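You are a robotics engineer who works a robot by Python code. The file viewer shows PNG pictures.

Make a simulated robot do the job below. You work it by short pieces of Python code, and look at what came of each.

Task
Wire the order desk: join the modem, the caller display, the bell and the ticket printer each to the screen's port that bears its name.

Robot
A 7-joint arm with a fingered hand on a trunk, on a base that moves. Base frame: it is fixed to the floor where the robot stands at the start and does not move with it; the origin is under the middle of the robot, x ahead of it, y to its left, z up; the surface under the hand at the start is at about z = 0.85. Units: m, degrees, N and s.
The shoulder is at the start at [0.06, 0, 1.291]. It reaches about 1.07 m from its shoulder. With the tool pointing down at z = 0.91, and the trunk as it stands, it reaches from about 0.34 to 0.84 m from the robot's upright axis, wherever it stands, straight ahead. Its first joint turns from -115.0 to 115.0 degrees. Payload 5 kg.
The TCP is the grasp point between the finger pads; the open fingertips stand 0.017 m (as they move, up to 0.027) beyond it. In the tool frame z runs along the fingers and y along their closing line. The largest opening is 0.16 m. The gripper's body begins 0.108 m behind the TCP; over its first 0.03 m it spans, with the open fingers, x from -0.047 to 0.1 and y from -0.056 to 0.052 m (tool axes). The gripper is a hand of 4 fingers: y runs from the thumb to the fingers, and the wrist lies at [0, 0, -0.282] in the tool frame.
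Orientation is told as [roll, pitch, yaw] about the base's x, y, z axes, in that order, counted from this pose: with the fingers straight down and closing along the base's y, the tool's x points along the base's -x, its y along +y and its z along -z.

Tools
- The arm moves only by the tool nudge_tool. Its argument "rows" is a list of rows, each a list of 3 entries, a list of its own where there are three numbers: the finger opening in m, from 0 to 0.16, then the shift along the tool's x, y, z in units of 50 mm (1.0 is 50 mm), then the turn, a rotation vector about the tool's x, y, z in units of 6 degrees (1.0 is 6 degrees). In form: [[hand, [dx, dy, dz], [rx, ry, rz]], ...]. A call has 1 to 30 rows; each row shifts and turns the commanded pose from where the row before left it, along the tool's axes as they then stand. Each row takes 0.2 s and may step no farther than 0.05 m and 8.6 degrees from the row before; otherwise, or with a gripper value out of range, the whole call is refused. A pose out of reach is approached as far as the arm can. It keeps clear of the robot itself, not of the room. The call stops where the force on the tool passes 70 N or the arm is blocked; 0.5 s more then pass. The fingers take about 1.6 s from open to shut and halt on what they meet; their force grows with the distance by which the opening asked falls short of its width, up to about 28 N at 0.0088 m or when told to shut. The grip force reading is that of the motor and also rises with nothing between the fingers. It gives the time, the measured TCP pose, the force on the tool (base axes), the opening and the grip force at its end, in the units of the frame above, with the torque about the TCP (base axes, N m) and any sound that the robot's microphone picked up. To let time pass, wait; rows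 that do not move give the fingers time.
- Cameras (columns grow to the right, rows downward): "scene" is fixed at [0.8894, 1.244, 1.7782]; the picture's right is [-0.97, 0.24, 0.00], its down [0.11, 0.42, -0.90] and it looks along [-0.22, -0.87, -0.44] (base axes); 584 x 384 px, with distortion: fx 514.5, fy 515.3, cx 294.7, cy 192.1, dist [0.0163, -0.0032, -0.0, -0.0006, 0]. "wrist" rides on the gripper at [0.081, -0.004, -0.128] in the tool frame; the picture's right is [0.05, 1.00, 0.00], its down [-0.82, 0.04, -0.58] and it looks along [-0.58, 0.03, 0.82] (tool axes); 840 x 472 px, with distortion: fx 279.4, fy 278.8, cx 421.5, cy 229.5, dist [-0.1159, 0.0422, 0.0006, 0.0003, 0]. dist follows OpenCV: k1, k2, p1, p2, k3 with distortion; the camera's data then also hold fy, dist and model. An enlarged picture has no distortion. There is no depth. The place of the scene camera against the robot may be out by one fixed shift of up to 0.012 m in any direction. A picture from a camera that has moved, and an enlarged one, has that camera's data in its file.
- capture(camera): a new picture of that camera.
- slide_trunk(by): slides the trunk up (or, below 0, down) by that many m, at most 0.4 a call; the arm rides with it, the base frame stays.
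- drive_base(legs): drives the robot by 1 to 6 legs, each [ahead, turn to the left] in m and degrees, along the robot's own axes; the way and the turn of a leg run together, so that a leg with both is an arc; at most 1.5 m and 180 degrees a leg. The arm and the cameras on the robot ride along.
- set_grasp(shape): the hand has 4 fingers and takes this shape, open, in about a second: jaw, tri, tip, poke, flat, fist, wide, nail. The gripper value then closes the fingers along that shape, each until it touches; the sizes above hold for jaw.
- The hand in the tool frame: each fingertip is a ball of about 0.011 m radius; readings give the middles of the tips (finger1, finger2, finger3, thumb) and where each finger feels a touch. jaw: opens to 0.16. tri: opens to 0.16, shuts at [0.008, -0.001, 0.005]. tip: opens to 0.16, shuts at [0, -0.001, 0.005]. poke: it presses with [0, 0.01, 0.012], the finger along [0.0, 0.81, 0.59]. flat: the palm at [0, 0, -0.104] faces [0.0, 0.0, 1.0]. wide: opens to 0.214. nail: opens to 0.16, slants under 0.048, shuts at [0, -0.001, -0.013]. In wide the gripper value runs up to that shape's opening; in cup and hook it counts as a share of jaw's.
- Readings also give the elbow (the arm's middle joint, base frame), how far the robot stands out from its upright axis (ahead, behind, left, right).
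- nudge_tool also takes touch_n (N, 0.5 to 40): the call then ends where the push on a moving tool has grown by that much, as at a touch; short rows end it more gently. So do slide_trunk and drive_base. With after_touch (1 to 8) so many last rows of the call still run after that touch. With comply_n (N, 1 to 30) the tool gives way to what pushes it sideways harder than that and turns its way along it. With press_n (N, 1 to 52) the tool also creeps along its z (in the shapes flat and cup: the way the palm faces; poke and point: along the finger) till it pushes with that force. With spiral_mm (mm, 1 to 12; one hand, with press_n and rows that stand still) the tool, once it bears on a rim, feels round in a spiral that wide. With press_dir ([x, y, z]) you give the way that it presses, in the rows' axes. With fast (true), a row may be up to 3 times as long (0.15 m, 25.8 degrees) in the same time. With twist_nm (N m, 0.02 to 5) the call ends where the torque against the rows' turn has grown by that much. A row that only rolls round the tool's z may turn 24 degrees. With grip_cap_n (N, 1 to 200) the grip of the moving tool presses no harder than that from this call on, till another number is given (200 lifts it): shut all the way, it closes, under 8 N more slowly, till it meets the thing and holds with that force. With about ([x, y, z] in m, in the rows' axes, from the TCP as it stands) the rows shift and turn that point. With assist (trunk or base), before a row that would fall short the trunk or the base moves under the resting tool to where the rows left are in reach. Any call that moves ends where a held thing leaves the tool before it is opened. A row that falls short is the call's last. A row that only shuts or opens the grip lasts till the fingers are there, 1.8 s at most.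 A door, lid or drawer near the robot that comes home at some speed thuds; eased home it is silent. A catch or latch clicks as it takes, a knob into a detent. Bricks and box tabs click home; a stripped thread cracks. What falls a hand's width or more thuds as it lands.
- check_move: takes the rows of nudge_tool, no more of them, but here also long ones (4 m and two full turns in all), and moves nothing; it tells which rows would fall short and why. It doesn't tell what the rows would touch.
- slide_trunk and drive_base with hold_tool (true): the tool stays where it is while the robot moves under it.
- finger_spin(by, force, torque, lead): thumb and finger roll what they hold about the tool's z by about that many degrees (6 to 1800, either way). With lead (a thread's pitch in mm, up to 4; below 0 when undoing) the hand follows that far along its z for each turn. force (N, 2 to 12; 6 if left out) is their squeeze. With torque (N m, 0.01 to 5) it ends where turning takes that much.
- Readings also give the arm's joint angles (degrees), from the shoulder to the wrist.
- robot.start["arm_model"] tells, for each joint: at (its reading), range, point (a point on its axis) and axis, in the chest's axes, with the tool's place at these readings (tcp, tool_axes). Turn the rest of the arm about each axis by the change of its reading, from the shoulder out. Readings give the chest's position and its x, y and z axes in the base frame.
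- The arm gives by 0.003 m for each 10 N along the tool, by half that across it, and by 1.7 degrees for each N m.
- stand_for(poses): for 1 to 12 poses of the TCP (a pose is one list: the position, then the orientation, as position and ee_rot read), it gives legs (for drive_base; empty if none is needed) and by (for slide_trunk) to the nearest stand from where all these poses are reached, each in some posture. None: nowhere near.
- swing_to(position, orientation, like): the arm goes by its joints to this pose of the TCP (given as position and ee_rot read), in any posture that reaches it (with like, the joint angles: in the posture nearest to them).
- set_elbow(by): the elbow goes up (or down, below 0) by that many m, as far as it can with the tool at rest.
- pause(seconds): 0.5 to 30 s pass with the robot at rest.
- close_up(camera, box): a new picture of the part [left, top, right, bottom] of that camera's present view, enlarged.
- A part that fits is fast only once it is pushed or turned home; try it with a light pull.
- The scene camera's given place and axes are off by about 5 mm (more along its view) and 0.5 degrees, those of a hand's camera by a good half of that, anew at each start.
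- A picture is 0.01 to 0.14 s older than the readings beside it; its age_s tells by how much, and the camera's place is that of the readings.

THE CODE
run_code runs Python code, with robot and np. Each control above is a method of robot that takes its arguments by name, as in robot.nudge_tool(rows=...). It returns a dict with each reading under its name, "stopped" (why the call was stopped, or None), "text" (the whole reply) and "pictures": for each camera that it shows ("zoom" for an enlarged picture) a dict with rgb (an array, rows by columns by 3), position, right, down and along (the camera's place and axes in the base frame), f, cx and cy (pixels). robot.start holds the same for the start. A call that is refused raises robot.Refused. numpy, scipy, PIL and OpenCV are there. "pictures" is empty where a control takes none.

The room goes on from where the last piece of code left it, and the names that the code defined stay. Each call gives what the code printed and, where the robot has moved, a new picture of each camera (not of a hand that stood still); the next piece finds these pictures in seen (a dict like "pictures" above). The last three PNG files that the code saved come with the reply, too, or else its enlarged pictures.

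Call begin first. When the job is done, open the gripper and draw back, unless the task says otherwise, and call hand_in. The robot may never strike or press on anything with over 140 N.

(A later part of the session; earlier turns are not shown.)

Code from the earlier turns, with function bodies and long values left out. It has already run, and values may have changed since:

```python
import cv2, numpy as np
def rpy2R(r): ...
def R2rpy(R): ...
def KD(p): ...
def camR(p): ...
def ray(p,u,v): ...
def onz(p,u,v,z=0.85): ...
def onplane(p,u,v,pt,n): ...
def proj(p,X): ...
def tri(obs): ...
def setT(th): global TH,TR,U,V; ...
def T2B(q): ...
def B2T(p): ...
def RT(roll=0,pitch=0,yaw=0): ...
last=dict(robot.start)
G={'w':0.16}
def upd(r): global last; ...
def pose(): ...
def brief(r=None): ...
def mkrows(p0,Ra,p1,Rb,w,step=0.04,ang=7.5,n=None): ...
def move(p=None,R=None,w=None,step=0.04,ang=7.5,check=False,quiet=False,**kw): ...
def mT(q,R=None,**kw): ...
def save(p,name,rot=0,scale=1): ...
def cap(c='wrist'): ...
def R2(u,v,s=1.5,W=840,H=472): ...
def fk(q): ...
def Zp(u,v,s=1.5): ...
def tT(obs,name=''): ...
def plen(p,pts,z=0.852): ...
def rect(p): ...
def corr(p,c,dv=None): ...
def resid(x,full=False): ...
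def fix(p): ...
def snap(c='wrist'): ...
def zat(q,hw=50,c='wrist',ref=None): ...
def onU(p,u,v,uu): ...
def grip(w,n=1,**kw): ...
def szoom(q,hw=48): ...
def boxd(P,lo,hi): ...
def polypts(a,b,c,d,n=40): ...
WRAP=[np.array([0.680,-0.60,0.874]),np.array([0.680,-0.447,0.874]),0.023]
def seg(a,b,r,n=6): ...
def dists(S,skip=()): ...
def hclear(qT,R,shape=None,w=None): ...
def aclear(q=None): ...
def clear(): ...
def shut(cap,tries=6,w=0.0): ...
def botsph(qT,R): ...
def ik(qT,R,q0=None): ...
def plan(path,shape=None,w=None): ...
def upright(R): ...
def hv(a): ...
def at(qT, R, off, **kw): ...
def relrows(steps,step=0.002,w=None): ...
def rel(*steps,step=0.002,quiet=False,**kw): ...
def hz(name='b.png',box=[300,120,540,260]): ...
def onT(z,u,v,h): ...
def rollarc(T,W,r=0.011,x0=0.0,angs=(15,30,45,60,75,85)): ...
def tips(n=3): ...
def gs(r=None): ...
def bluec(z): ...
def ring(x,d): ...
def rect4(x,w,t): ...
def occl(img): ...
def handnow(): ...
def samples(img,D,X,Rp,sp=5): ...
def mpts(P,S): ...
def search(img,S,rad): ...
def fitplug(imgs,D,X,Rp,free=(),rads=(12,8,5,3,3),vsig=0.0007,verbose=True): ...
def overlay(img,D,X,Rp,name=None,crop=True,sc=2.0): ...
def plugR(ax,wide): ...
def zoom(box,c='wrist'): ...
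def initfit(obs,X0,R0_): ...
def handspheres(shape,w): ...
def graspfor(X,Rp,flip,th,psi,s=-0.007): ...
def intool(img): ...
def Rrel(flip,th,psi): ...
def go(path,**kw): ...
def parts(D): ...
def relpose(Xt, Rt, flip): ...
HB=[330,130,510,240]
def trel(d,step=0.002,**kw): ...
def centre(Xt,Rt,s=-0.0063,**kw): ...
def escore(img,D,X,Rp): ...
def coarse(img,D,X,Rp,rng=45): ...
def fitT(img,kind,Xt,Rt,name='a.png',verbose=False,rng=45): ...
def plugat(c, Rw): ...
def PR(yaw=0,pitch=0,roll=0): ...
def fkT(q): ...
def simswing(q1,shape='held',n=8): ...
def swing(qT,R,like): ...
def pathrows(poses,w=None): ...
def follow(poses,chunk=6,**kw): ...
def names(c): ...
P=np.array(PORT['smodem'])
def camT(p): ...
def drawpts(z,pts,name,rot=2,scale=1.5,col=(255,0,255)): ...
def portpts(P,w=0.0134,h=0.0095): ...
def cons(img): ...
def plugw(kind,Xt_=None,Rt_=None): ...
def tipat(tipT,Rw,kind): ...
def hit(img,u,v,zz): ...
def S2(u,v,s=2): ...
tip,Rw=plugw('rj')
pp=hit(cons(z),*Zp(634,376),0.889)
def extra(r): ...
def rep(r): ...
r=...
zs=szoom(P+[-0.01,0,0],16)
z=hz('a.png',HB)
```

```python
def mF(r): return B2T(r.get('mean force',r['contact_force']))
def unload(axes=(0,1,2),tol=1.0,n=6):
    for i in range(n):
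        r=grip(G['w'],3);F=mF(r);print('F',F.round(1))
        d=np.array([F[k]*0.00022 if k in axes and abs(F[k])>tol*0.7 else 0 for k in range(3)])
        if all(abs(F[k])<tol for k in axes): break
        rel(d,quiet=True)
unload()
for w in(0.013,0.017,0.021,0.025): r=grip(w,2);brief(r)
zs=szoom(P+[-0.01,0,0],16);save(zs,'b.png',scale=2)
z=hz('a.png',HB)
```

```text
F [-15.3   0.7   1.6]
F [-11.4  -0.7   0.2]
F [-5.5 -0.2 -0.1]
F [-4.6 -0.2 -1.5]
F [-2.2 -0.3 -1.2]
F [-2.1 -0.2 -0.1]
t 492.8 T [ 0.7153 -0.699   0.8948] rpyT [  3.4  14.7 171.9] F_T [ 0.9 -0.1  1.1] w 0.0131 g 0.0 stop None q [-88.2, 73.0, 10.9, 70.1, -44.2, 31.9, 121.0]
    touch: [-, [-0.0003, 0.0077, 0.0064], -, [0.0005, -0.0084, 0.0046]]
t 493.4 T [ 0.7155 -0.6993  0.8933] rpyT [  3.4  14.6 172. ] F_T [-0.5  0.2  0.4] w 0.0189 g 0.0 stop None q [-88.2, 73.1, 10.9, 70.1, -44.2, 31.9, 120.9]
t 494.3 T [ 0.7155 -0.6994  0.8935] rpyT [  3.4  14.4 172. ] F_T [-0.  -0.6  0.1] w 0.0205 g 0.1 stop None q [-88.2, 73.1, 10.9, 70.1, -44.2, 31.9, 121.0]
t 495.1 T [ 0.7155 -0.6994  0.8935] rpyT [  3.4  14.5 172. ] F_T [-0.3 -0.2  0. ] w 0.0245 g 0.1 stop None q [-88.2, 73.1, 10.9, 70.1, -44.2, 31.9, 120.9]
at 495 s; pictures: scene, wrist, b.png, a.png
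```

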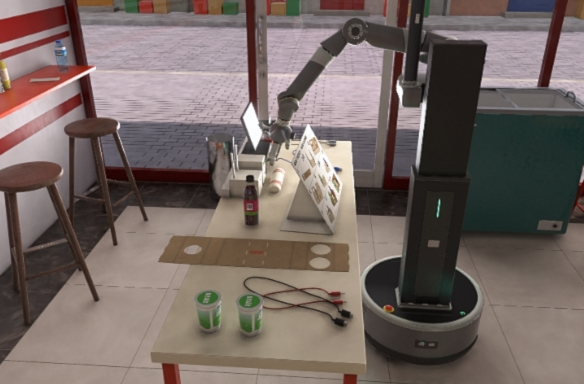

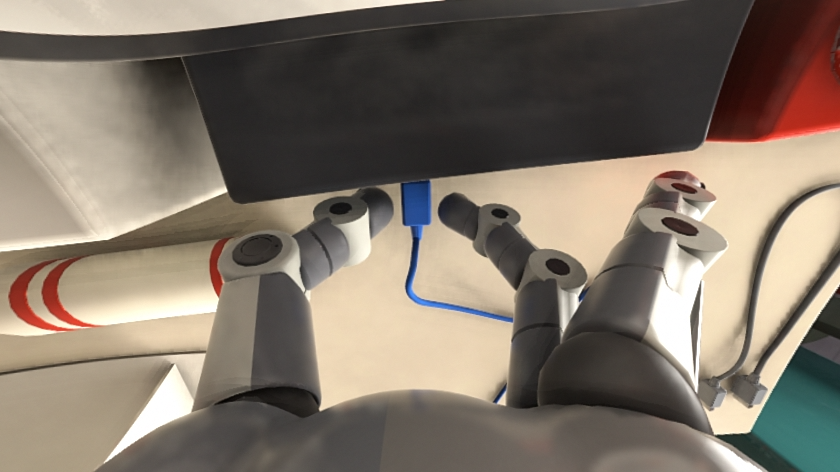

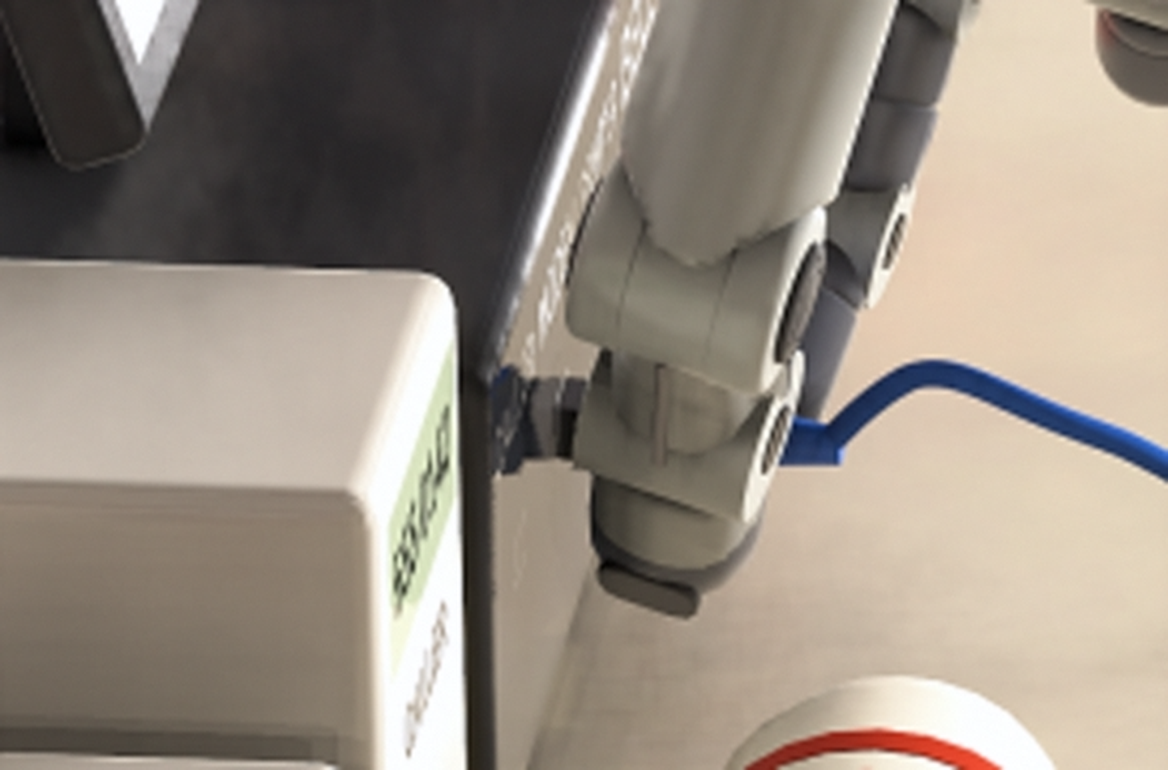

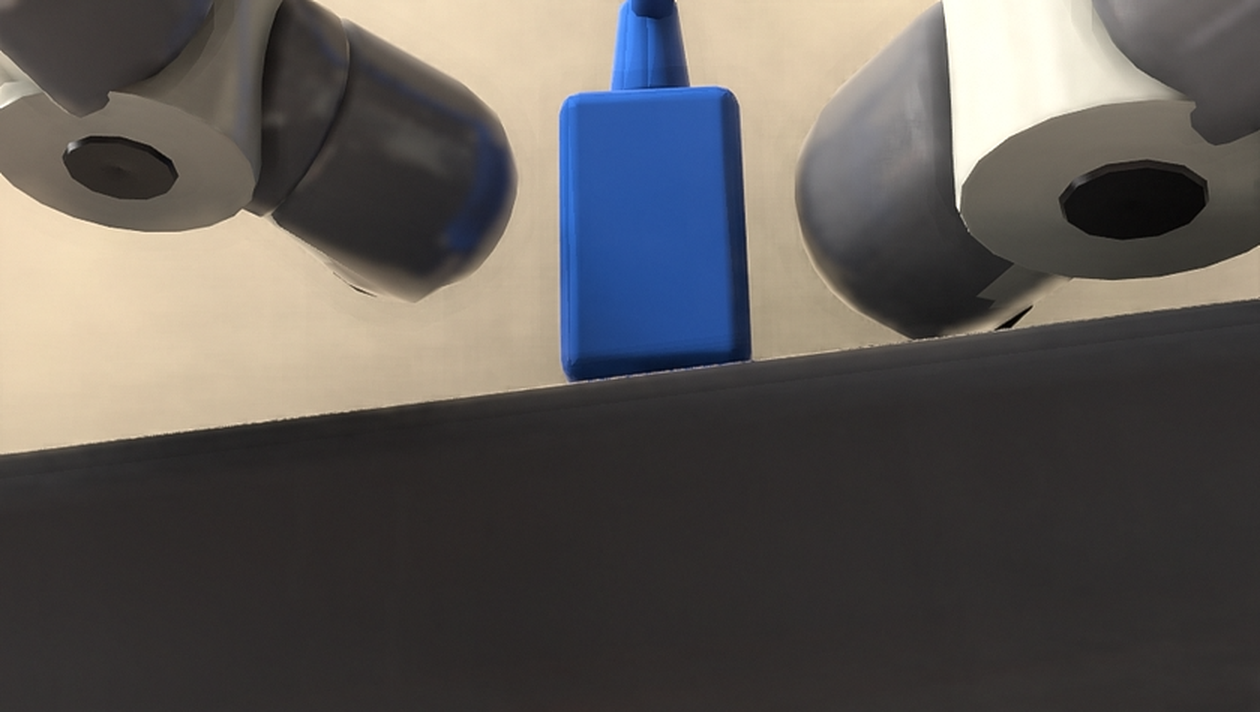

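```python
Xp=T2B(P+[-0.002-0.0035-0.013,0.001,-0.001]);Rp=PR(0,0,0)
for th in(20,25,30):
    g=graspfor(Xp,Rp,True,th,2.5,s=-0.024);print(th,R2rpy(TR.T@g[1]).round(1));plan([g],'tip',0.008)
rel([-0.016,0.001,0],step=0.004)
g=graspfor(Xp,Rp,True,25,2.5,s=-0.026)
mT(*g,step=0.005,ang=2)
z=zat(P+[-0.02,0,0],hw=70);save(z,'a.png',2,1.5)
zs=szoom(P+[-0.01,0,0],16);save(zs,'b.png',scale=2)
```

```text
20 [  3.5  20.  177.5]
[ 0.698 -0.7    0.893] err 0.0 [-92.  69.   4.  81. -44.  16. 130.] H {'screen': 0.0105, 'table': 0.0214, 'bell': 0.0334, 'wrap': 0.0392} A {'sign': 0.0742, 'panel': 0.1764, 'caller': 0.1936, 'screen': 0.2025}
25 [  3.5  25.  177.5]
[ 0.697 -0.7    0.893] err 0.0 [-100.   68.   -7.   86.  -35.    3.  134.] H {'screen': 0.012, 'table': 0.0207, 'bell': 0.0356, 'wrap': 0.038} A {'sign': 0.0642, 'panel': 0.1949, 'caller': 0.1994, 'screen': 0.2075}
30 [  3.5  30.  177.5]
[ 0.697 -0.7    0.892] err 0.0 [-107.   69.  -15.   89.  -20.   -8.  132.] H {'screen': 0.0138, 'table': 0.0181, 'wrap': 0.0366, 'bell': 0.038} A {'sign': 0.0581, 'caller': 0.2055, 'wrap': 0.2112, 'panel': 0.2118}
t 496.7 T [ 0.699  -0.7003  0.8943] rpyT [  3.4  14.5 172. ] F_T [ 1.4 -0.2  0.1] w 0.0245 g 0.1 stop None q [-88.7, 71.0, 9.6, 74.5, -44.0, 28.9, 123.7]
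t 498.4 T [ 0.6946 -0.6974  0.8928] rpyT [  3.3  24.7 177.4] F_T [-1.2 -0.7 -0.2] w 0.0246 g 0.0 stop None q [-99.2, 68.1, -5.8, 85.9, -43.1, 3.7, 141.7]
at 498 s; pictures: scene, wrist, a.png, b.png
```

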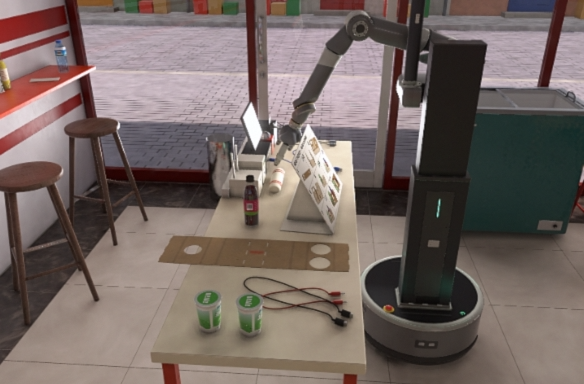

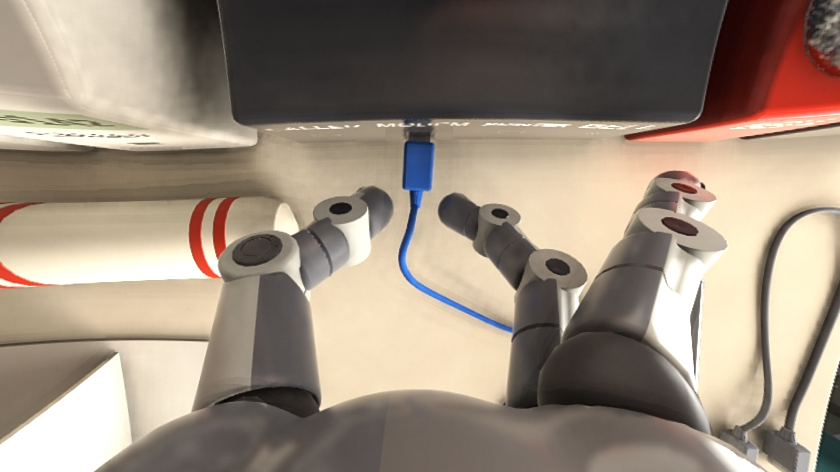

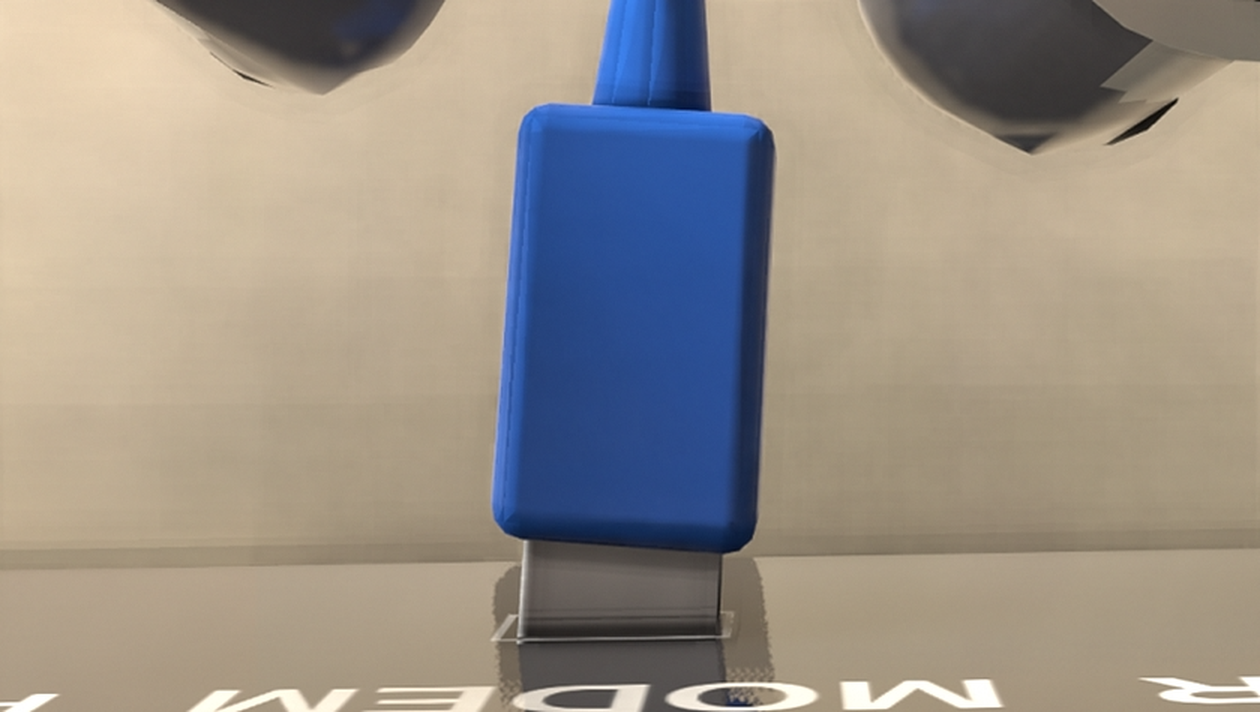

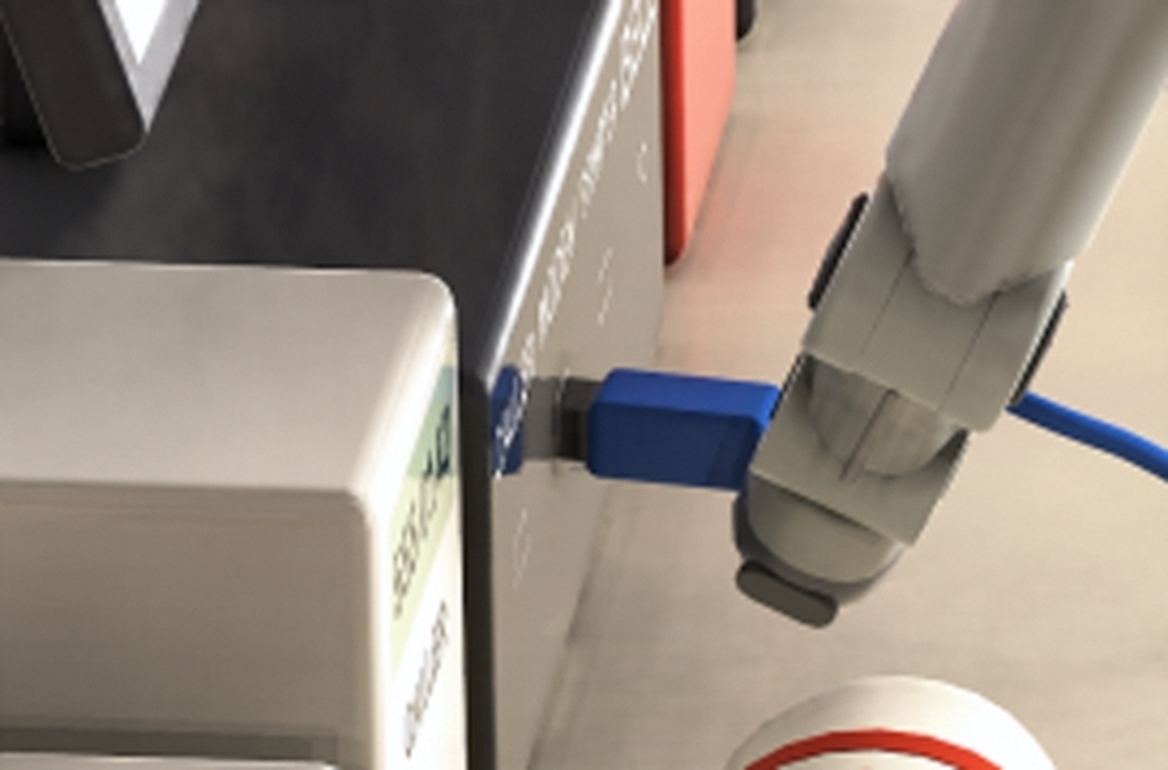

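```python
def w2t(X,Rw):
    p,R=pose();return R.T@(X-p),R.T@Rw
z=zoom([330,115,510,225])
X0,R0_=w2t(T2B([0.7220,-0.6995,0.887]),PR(-3.5,-3,0))
Xt,Rt=fitT(z,'rj',X0,R0_);relpose(Xt,Rt,True);plugw('rj')
print(last['fingertips'])
```

```text
score 0.76 pinch in plug mm [-24.2  -0.1  -0.6] theta 24.3 psi -2.2 roll 1.4
plug c [ 0.7208 -0.6996  0.8891] tip [ 0.7467 -0.7017  0.8892] ypr [-4.7 -0.4 -1.2]
[[0.0299, 0.1255, -0.0148], [0.0006, 0.0233, 0.0062], [-0.0302, 0.1242, -0.0152], [0.0003, -0.0252, 0.0042]]
at 498 s; pictures: a.png
```

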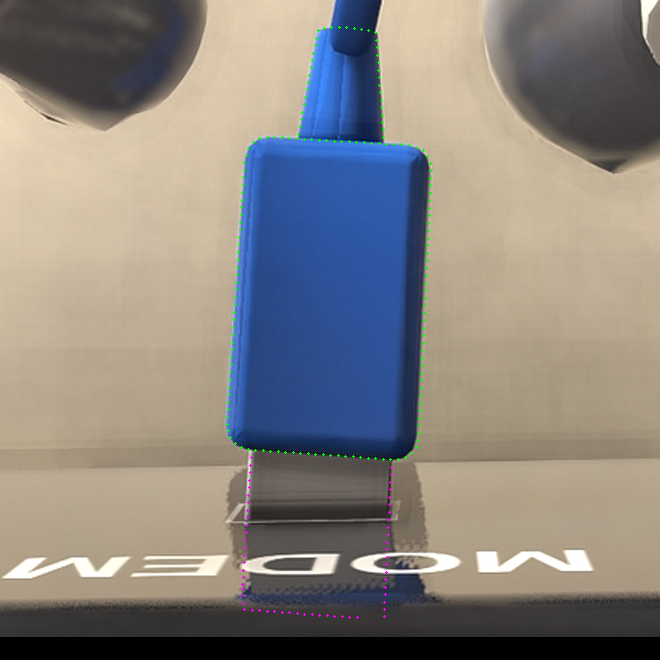

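```python
r=grip(0.015,2);r=grip(0.0075,3);brief(r);rep(r)
rel([0,-0.0008,0],quiet=True)
for i in range(10):
    r=rel([0.002,-0.0002,0],[0,0,0],[0,0,0],step=0.001);rep(r)
    if r['stopped'] or mF(r)[0]<-15: break
z=zoom([330,115,510,225]);save(z,'a.png',2,1.5)
zs=szoom(P+[-0.01,0,0],16);save(zs,'b.png',scale=2)
```

```text
t 501.0 T [ 0.6948 -0.6969  0.8927] rpyT [  3.4  24.5 177.4] F_T [-0.3  0.3 -0.6] w 0.0074 g 0.1 stop None q [-99.2, 68.1, -5.8, 85.8, -43.1, 3.9, 141.7]
    f1 [0.0303, 0.1193, -0.0099] [-0.0298, 0.1246, -0.0154] tq [0.   0.   0.01] ['mean force: [-0.35, 0.12, 0.25]']
t 502.7 T [ 0.6965 -0.6997  0.8939] rpyT [  3.4  24.5 177.4] F_T [-1.  -0.1  0.7] w 0.0074 g 0.1 stop None q [-98.8, 68.3, -5.4, 85.4, -43.2, 4.2, 141.3]
    touch: [-, -, -, [0.0067, -0.0083, 0.0073]]
    f1 [0.0297, 0.123, -0.0136] [-0.0298, 0.1246, -0.0154] tq [ 0.02 -0.   -0.02] ['mean force: [-0.12, 0.5, 0.26]']
t 504.0 T [ 0.6983 -0.6987  0.8929] rpyT [  3.4  24.5 177.4] F_T [-0.8 -0.4  0.1] w 0.008 g 0.1 stop None q [-98.5, 68.4, -5.0, 85.0, -43.3, 4.7, 140.9]
    touch: [-, [0.0062, 0.0075, 0.0083], -, [0.0073, -0.0083, 0.0078]]
    f1 [0.0297, 0.123, -0.0136] [-0.0298, 0.1246, -0.0154] tq [0.03 0.02 0.04] ['mean force: [-1.38, 1.06, 0.1]']
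t 505.2 T [ 0.6994 -0.6992  0.8921] rpyT [  3.4  24.5 177.5] F_T [-4.5  0.3 -0.2] w 0.0075 g 0.0 stop None q [-98.2, 68.5, -4.6, 84.6, -43.5, 5.1, 140.5]
    touch: [-, [0.0059, 0.0081, 0.008], -, [0.0061, -0.0073, 0.0063]]
    f1 [0.0297, 0.123, -0.0136] [-0.0298, 0.1246, -0.0154] tq [-0.01  0.03  0.02] ['mean force: [-4.23, 2.37, 0.51]']
t 506.3 T [ 0.7007 -0.7007  0.892 ] rpyT [  3.4  24.8 177.5] F_T [-8.3  1.8  1.6] w 0.0077 g 0.0 stop None q [-98.4, 68.7, -5.0, 84.5, -43.3, 4.7, 140.7]
    touch: [-, [0.0044, 0.008, 0.0082], -, [0.006, -0.0083, 0.0068]]
    f1 [0.0297, 0.123, -0.0136] [-0.0298, 0.1246, -0.0154] tq [0.01 0.03 0.01] ['mean force: [-6.51, 2.67, 0.7]']
t 507.7 T [ 0.7014 -0.6988  0.8908] rpyT [  3.3  24.7 177.5] F_T [-8.8  0.9  0.4] w 0.0075 g 0.0 stop None q [-98.1, 68.7, -4.7, 84.3, -43.3, 5.0, 140.4]
    touch: [-, [0.0055, 0.0079, 0.0079], -, [0.0051, -0.008, 0.007]]
    f1 [0.0297, 0.123, -0.0136] [-0.0298, 0.1246, -0.0154] tq [0.03 0.06 0.01] ['mean force: [-8.4, 4.09, 1.02]']
t 508.9 T [ 0.7019 -0.6999  0.8924] rpyT [  3.3  24.6 177.4] F_T [-11.4  -0.6   0.1] w 0.008 g 0.0 stop None q [-97.8, 68.8, -4.2, 83.9, -43.5, 5.7, 139.9]
    touch: [-, [0.0037, 0.0077, 0.0087], -, [0.0045, -0.0085, 0.0054]]
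    f1 [0.0297, 0.123, -0.0136] [-0.0298, 0.1246, -0.0154] tq [-0.03  0.02 -0.01] ['mean force: [-11.39, 4.45, 0.31]']
t 510.4 T [ 0.7027 -0.6992  0.8926] rpyT [  3.5  24.5 177.4] F_T [-15.6   0.8   1.6] w 0.0065 g 0.1 stop None q [-97.5, 69.0, -3.9, 83.5, -43.5, 6.1, 139.6]
    touch: [-, [0.0043, 0.0086, 0.0082], -, [0.0046, -0.0076, 0.0067]]
    f1 [0.0297, 0.123, -0.0136] [-0.0298, 0.1246, -0.0154] tq [ 0.01  0.03 -0.03] ['mean force: [-13.25, 5.0, 0.81]']
t 511.4 T [ 0.703  -0.6997  0.8926] rpyT [  3.5  24.5 177.4] F_T [-14.7  -0.1   0.5] w 0.0072 g 0.0 stop None q [-97.4, 69.0, -3.8, 83.4, -43.6, 6.3, 139.4]
    touch: [-, [0.0045, 0.0069, 0.0073], -, [0.0042, -0.0063, 0.0058]]
    f1 [0.0297, 0.123, -0.0136] [-0.0298, 0.1246, -0.0154] tq [-0.01  0.07 -0.07] ['mean force: [-13.88, 4.65, 0.14]']
t 512.5 T [ 0.7067 -0.7004  0.8913] rpyT [  3.4  24.6 177.3] F_T [-14.7   1.7   1.3] w 0.0076 g 0.0 stop None q [-96.9, 69.3, -3.3, 82.6, -43.7, 6.7, 138.8]
    touch: [-, [0.0039, 0.0079, 0.008], -, [0.0025, -0.0075, 0.0064]]
    heard: snap
    f1 [0.0297, 0.123, -0.0136] [-0.0298, 0.1246, -0.0154] tq [-0.01  0.06  0.  ] ['mean force: [-13.0, 4.46, 2.4]', 'heard: snap']
t 513.6 T [ 0.7071 -0.7004  0.8913] rpyT [  3.4  24.5 177.2] F_T [-16.8   0.7   1.8] w 0.0084 g 0.0 stop None q [-96.6, 69.4, -2.8, 82.3, -43.8, 7.3, 138.4]
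    touch: [-, [0.004, 0.009, 0.0064], -, [0.0038, -0.0073, 0.0055]]
    f1 [0.0297, 0.123, -0.0136] [-0.0298, 0.1246, -0.0154] tq [ 0.01  0.09 -0.01] ['mean force: [-16.13, 5.61, 0.84]']
at 514 s; pictures: scene, wrist, a.png, b.png
```

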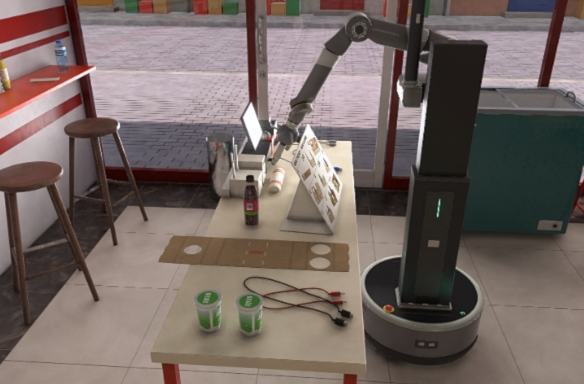

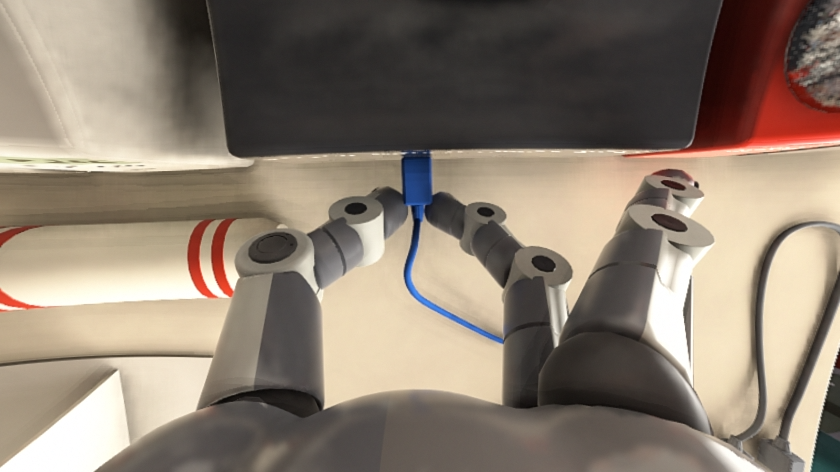

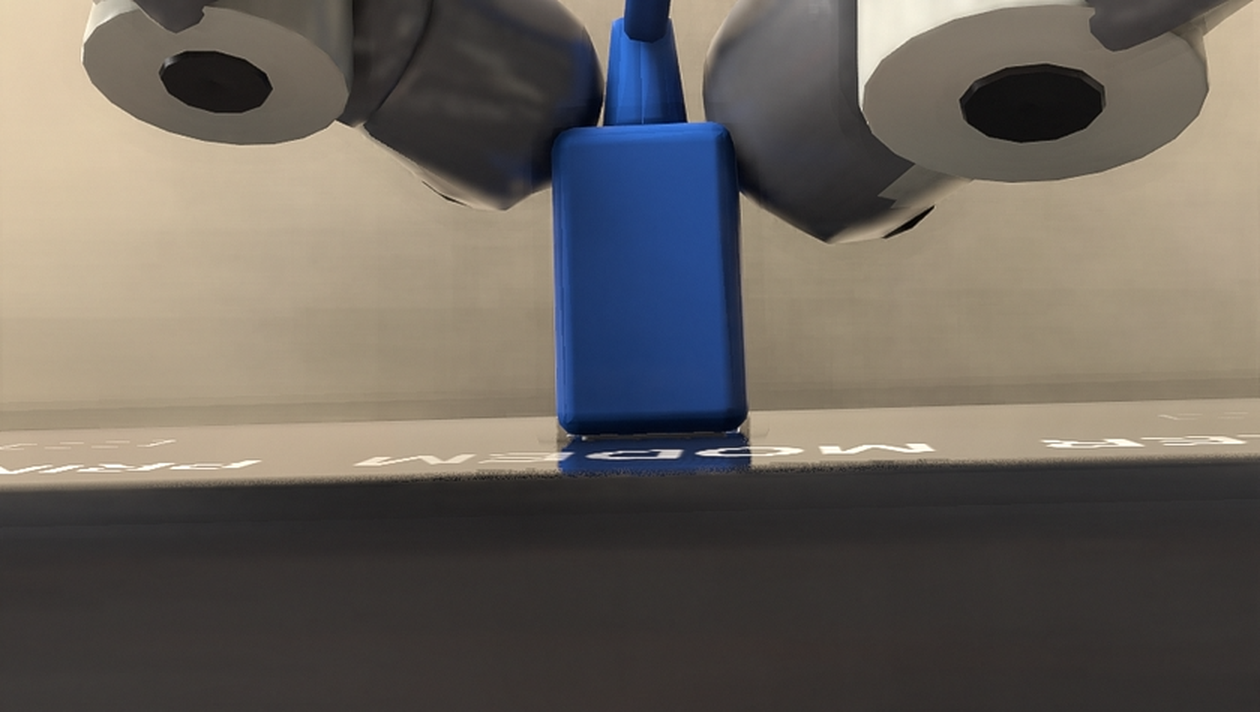

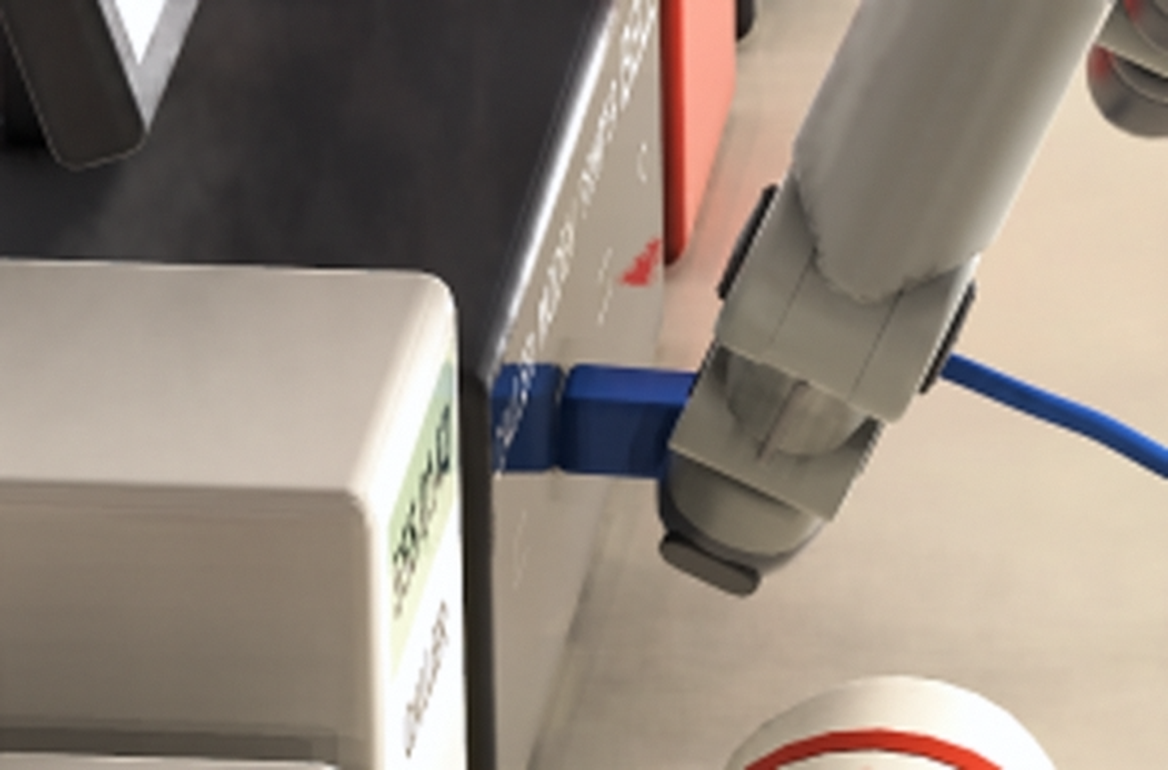

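```python
rel([-0.012,0,0],step=0.003)
r=grip(0.026,3)
rel([-0.004,0,0],[-0.02,0,0.07],step=0.01)
plan([([0.6,-0.74,1.03],RT(0,12,-170))],'free')
mT([0.6,-0.74,1.03],RT(0,12,-170))
w=snap();save(w,'a.png',2,1.5)
save(szoom([0.5,-0.75,0.87],70),'b.png',scale=2)
```

```text
t 514.9 T [ 0.7029 -0.7002  0.8917] rpyT [  3.3  25.  177.5] F_T [-0.9 -1.1  0.5] w 0.0052 g 0.1 stop None q [-98.4, 68.8, -5.2, 84.4, -42.5, 4.4, 140.2]
    touch: [-, [0.0021, 0.0047, 0.0051], -, [0.0084, -0.0078, 0.0079]]
t 518.2 T [ 0.6781 -0.6988  0.9618] rpyT [  3.3  25.  177.5] F_T [ 0.1 -0.1 -0.4] w 0.0264 g 0.1 stop None q [-99.2, 58.0, -5.5, 94.8, -41.0, 4.7, 138.2]
[ 0.6  -0.74  1.03] err 0.0 [-71.  48.  21. 103. -39.  27.  96.] H {'sign': 0.1102, 'dome': 0.1275, 'bell': 0.1429, 'screen': 0.1454} A {'sign': 0.2087, 'panel': 0.2929, 'dome': 0.3568, 'screen': 0.3615}
t 519.2 T [ 0.602  -0.7392  1.0327] rpyT [   0.3   12.2 -170.1] F_T [ 0.   1.6 -0.3] w 0.0264 g 0.0 stop None q [-70.1, 47.9, 22.4, 102.4, -41.5, 27.3, 97.5]
at 519 s; pictures: scene, wrist, a.png, b.png
```

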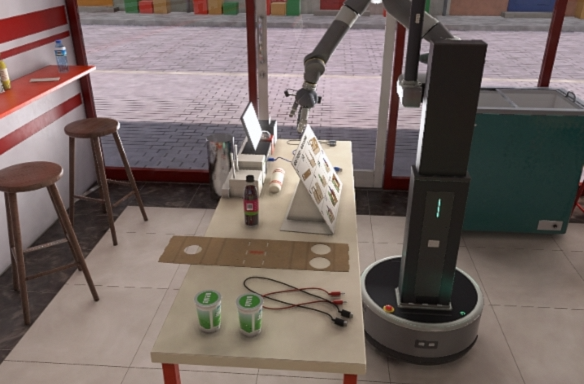

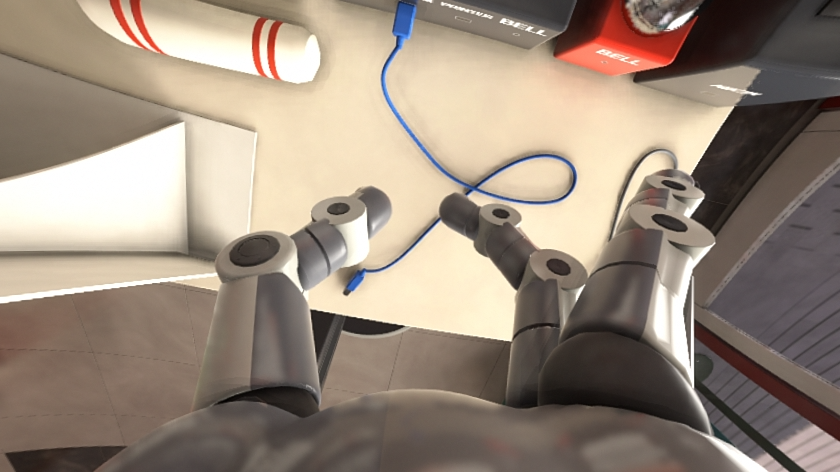

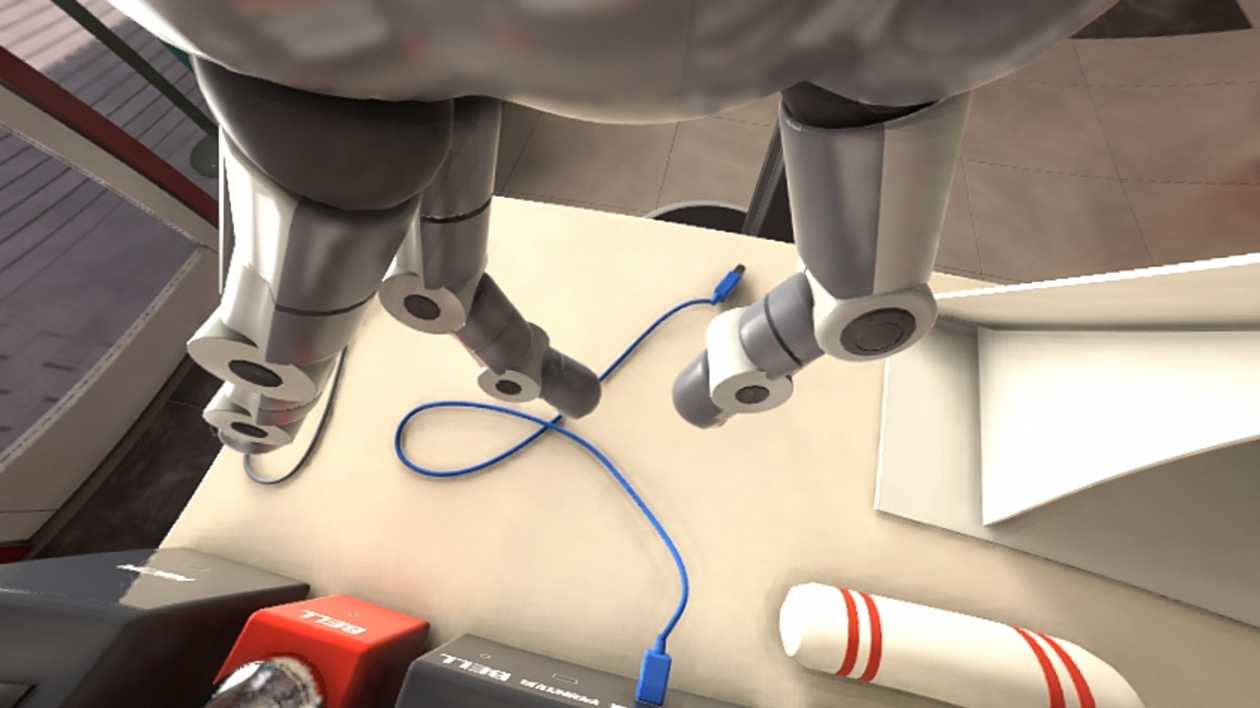

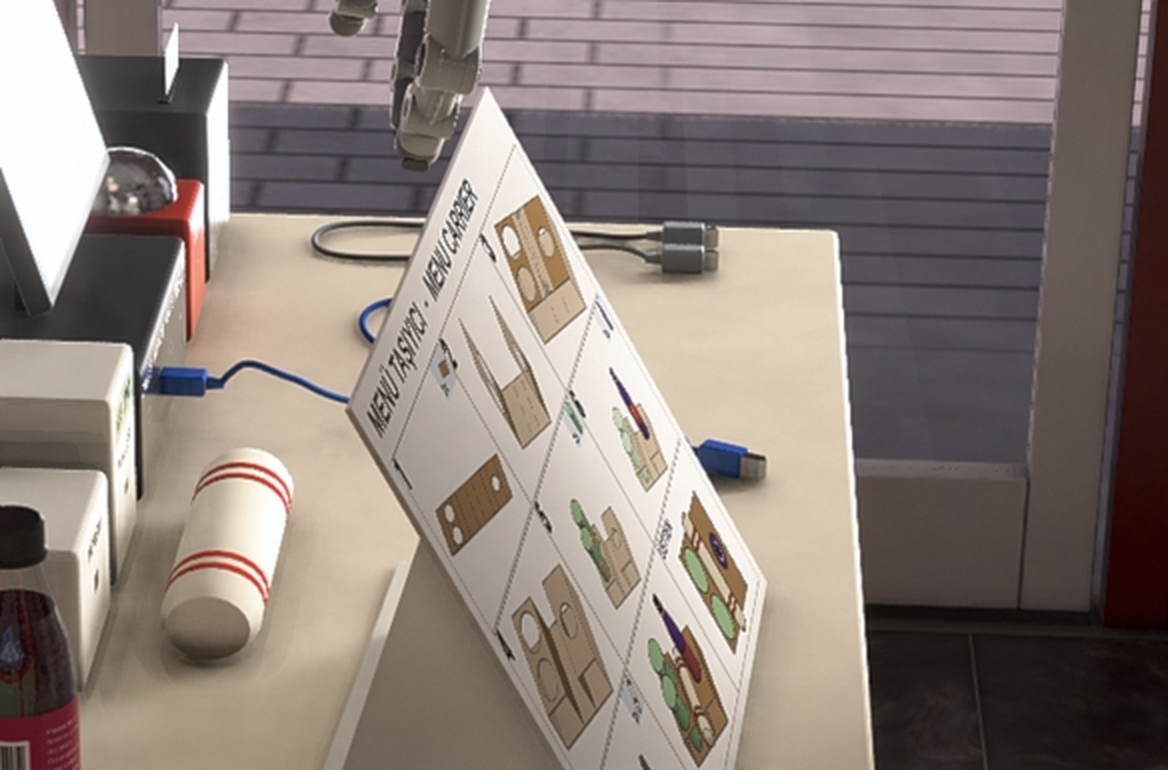

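```python
print(WRAP)
for px in[(877,510),(1260,628),(985,525)]: print(hit(w,*R2(*px),0.853).round(4))
path=[([0.66,-0.66,1.03],RT(0,5,180)),([0.68,-0.53,1.03],RT(0,0,180))]
plan(path,'free')
go(path)
r=upd(robot.set_grasp(shape='wide'));G['w']=0.214;brief(r);print(r['fingertips'])
W1=snap();save(W1,'a.png',2,1.5)
WS0=szoom([0.68,-0.526,0.874],32);save(WS0,'b.png',scale=2)
```

```text
[array([ 0.68 , -0.6  ,  0.874]), array([ 0.68 , -0.447,  0.874]), 0.023]
[ 0.5958 -0.5525  0.853 ]
[ 0.6126 -0.3201  0.853 ]
[ 0.5905 -0.4683  0.853 ]
[ 0.66 -0.66  1.03] err 0.0 [-82.  57.  21.  81. -40.  49. 101.] H {'sign': 0.0906, 'caller': 0.0993, 'panel': 0.0998, 'screen': 0.1113} A {'sign': 0.1727, 'panel': 0.223, 'caller': 0.311, 'screen': 0.3314}
[ 0.68 -0.53  1.03] err 0.0 [-95.  66.  21.  61. -41.  66.  99.] H {'caller': 0.0786, 'sign': 0.0797, 'panel': 0.0914, 'modem': 0.1011} A {'sign': 0.169, 'panel': 0.2052, 'ant': 0.2666, 'caller': 0.2962}
t 520.2 T [ 0.6587 -0.6594  1.0281] rpyT [  -0.2    4.7 -179.9] F_T [0.5 0.2 0.2] w 0.0264 g 0.0 stop None q [-81.9, 57.2, 21.6, 81.1, -40.4, 49.1, 100.3]
hand {'sign': 0.0895, 'panel': 0.0991, 'caller': 0.0992, 'screen': 0.1001} arm {'sign': 0.1712, 'panel': 0.2209, 'caller': 0.3086, 'screen': 0.3288} [ 0.342 -0.759  1.553]
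t 521.5 T [ 0.6819 -0.5327  1.0278] rpyT [  0.3   0.3 179.9] F_T [0.5 0.2 0.7] w 0.0264 g 0.1 stop None q [-95.2, 66.0, 21.4, 61.4, -42.0, 66.0, 99.7]
hand {'caller': 0.0707, 'sign': 0.079, 'panel': 0.0831, 'screen': 0.0895} arm {'sign': 0.1682, 'panel': 0.2044, 'ant': 0.2662, 'caller': 0.2954} [ 0.364 -0.677  1.498]
t 522.4 T [ 0.6812 -0.5324  1.0282] rpyT [  0.2   0.3 179.9] F_T [-0.4 -0.1  0.4] w 0.1621 g 0.1 stop None q [-95.1, 66.0, 21.5, 61.5, -41.9, 65.8, 99.7]
[[0.0297, 0.1133, -0.005], [-0.0004, 0.1123, -0.007], [-0.0298, 0.1175, -0.0108], [0.0, -0.1157, -0.012]]
at 523 s; pictures: scene, wrist, a.png, b.png
```

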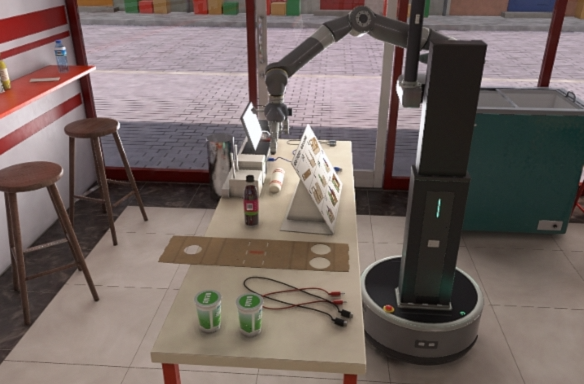

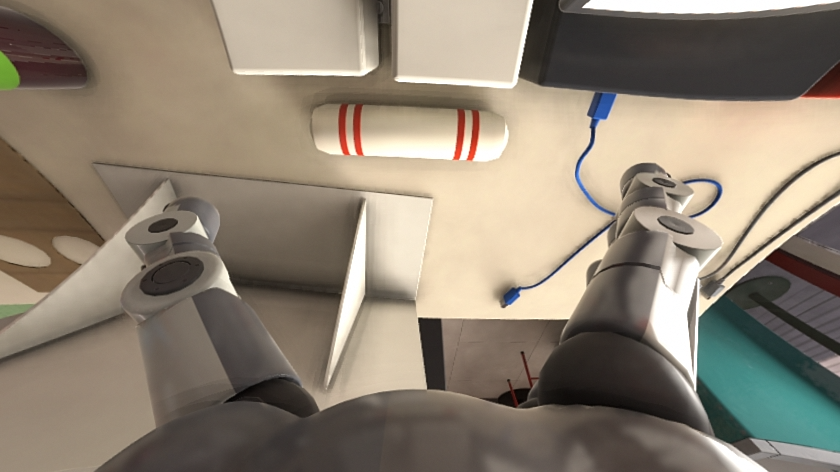

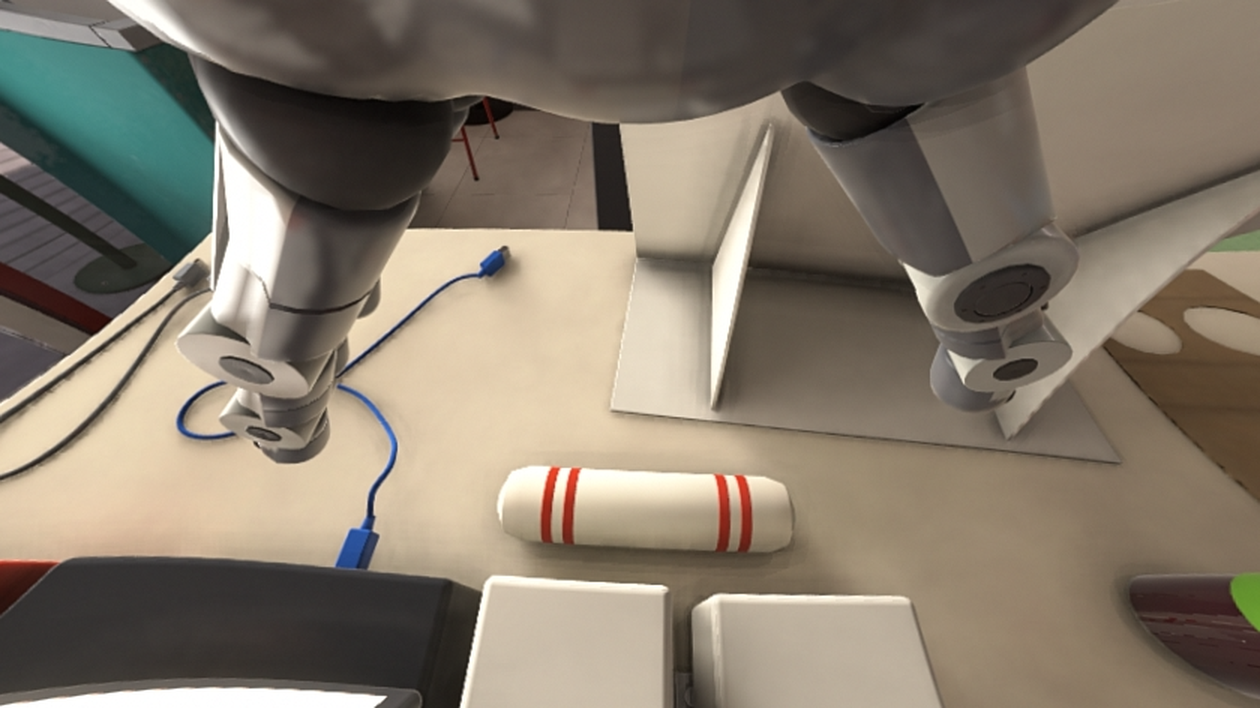

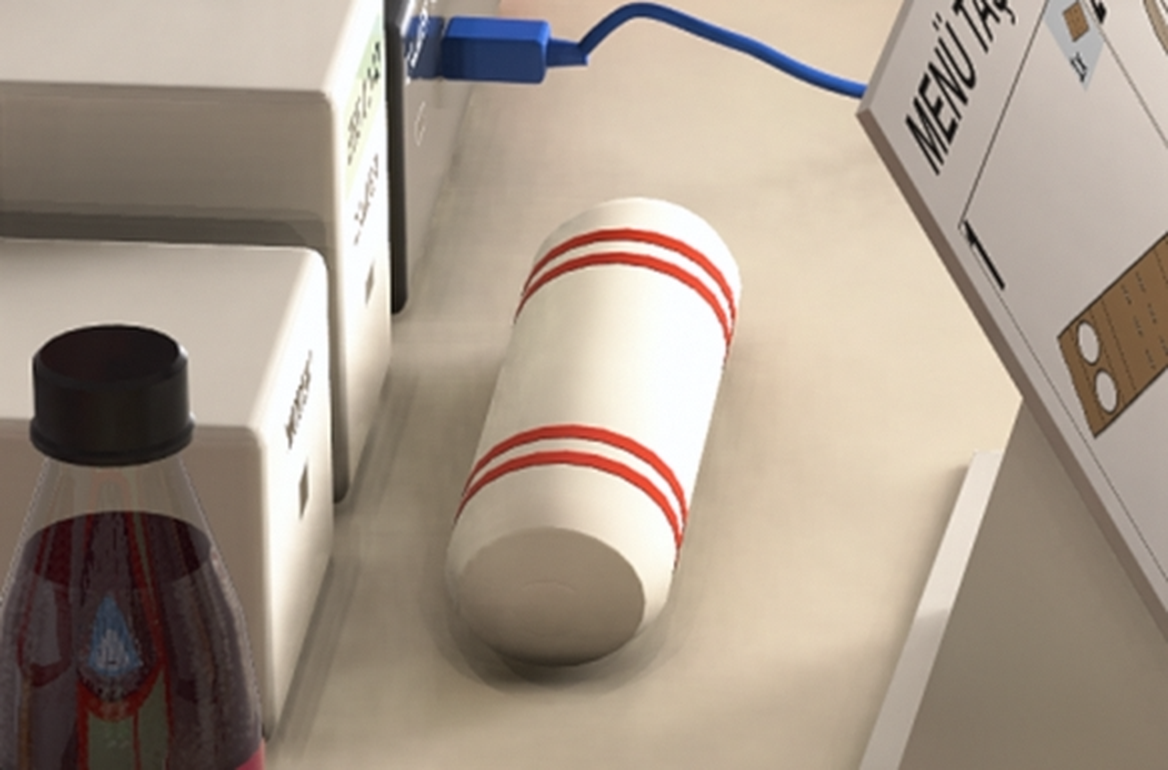

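```python
r=grip(0.214,4);print(r['width'],r['fingertips'])
for px in[(497,508),(795,513),(650,470),(650,549)]: print(hit(W1,*R2(*px),0.871).round(4))
for px in[(612,410),(1119,462)]: print(hit(W1,*R2(*px),0.853).round(4))
mT([0.68,-0.526,0.95],RT(0,0,180),step=0.02)
W2=snap();save(W2,'a.png',2,1.5)
```

```text
0.2127 [[0.0299, 0.1178, -0.0114], [-0.0003, 0.1192, -0.0118], [-0.0298, 0.1175, -0.0108], [-0.0004, -0.1186, -0.0152]]
[ 0.6881 -0.6246  0.871 ]
[ 0.6814 -0.4199  0.871 ]
[ 0.6541 -0.5204  0.871 ]
[ 0.7085 -0.519   0.871 ]
[ 0.5967 -0.5524  0.853 ]
[ 0.6268 -0.1366  0.853 ]
t 525.0 T [ 0.6815 -0.524   0.9511] rpyT [  0.2  -0.2 179.9] F_T [-0.7  0.4 -0.7] w 0.2127 g 0.1 stop None q [-97.0, 74.5, 20.1, 56.1, -41.4, 62.3, 100.9]
at 525 s; pictures: scene, wrist, a.png
```

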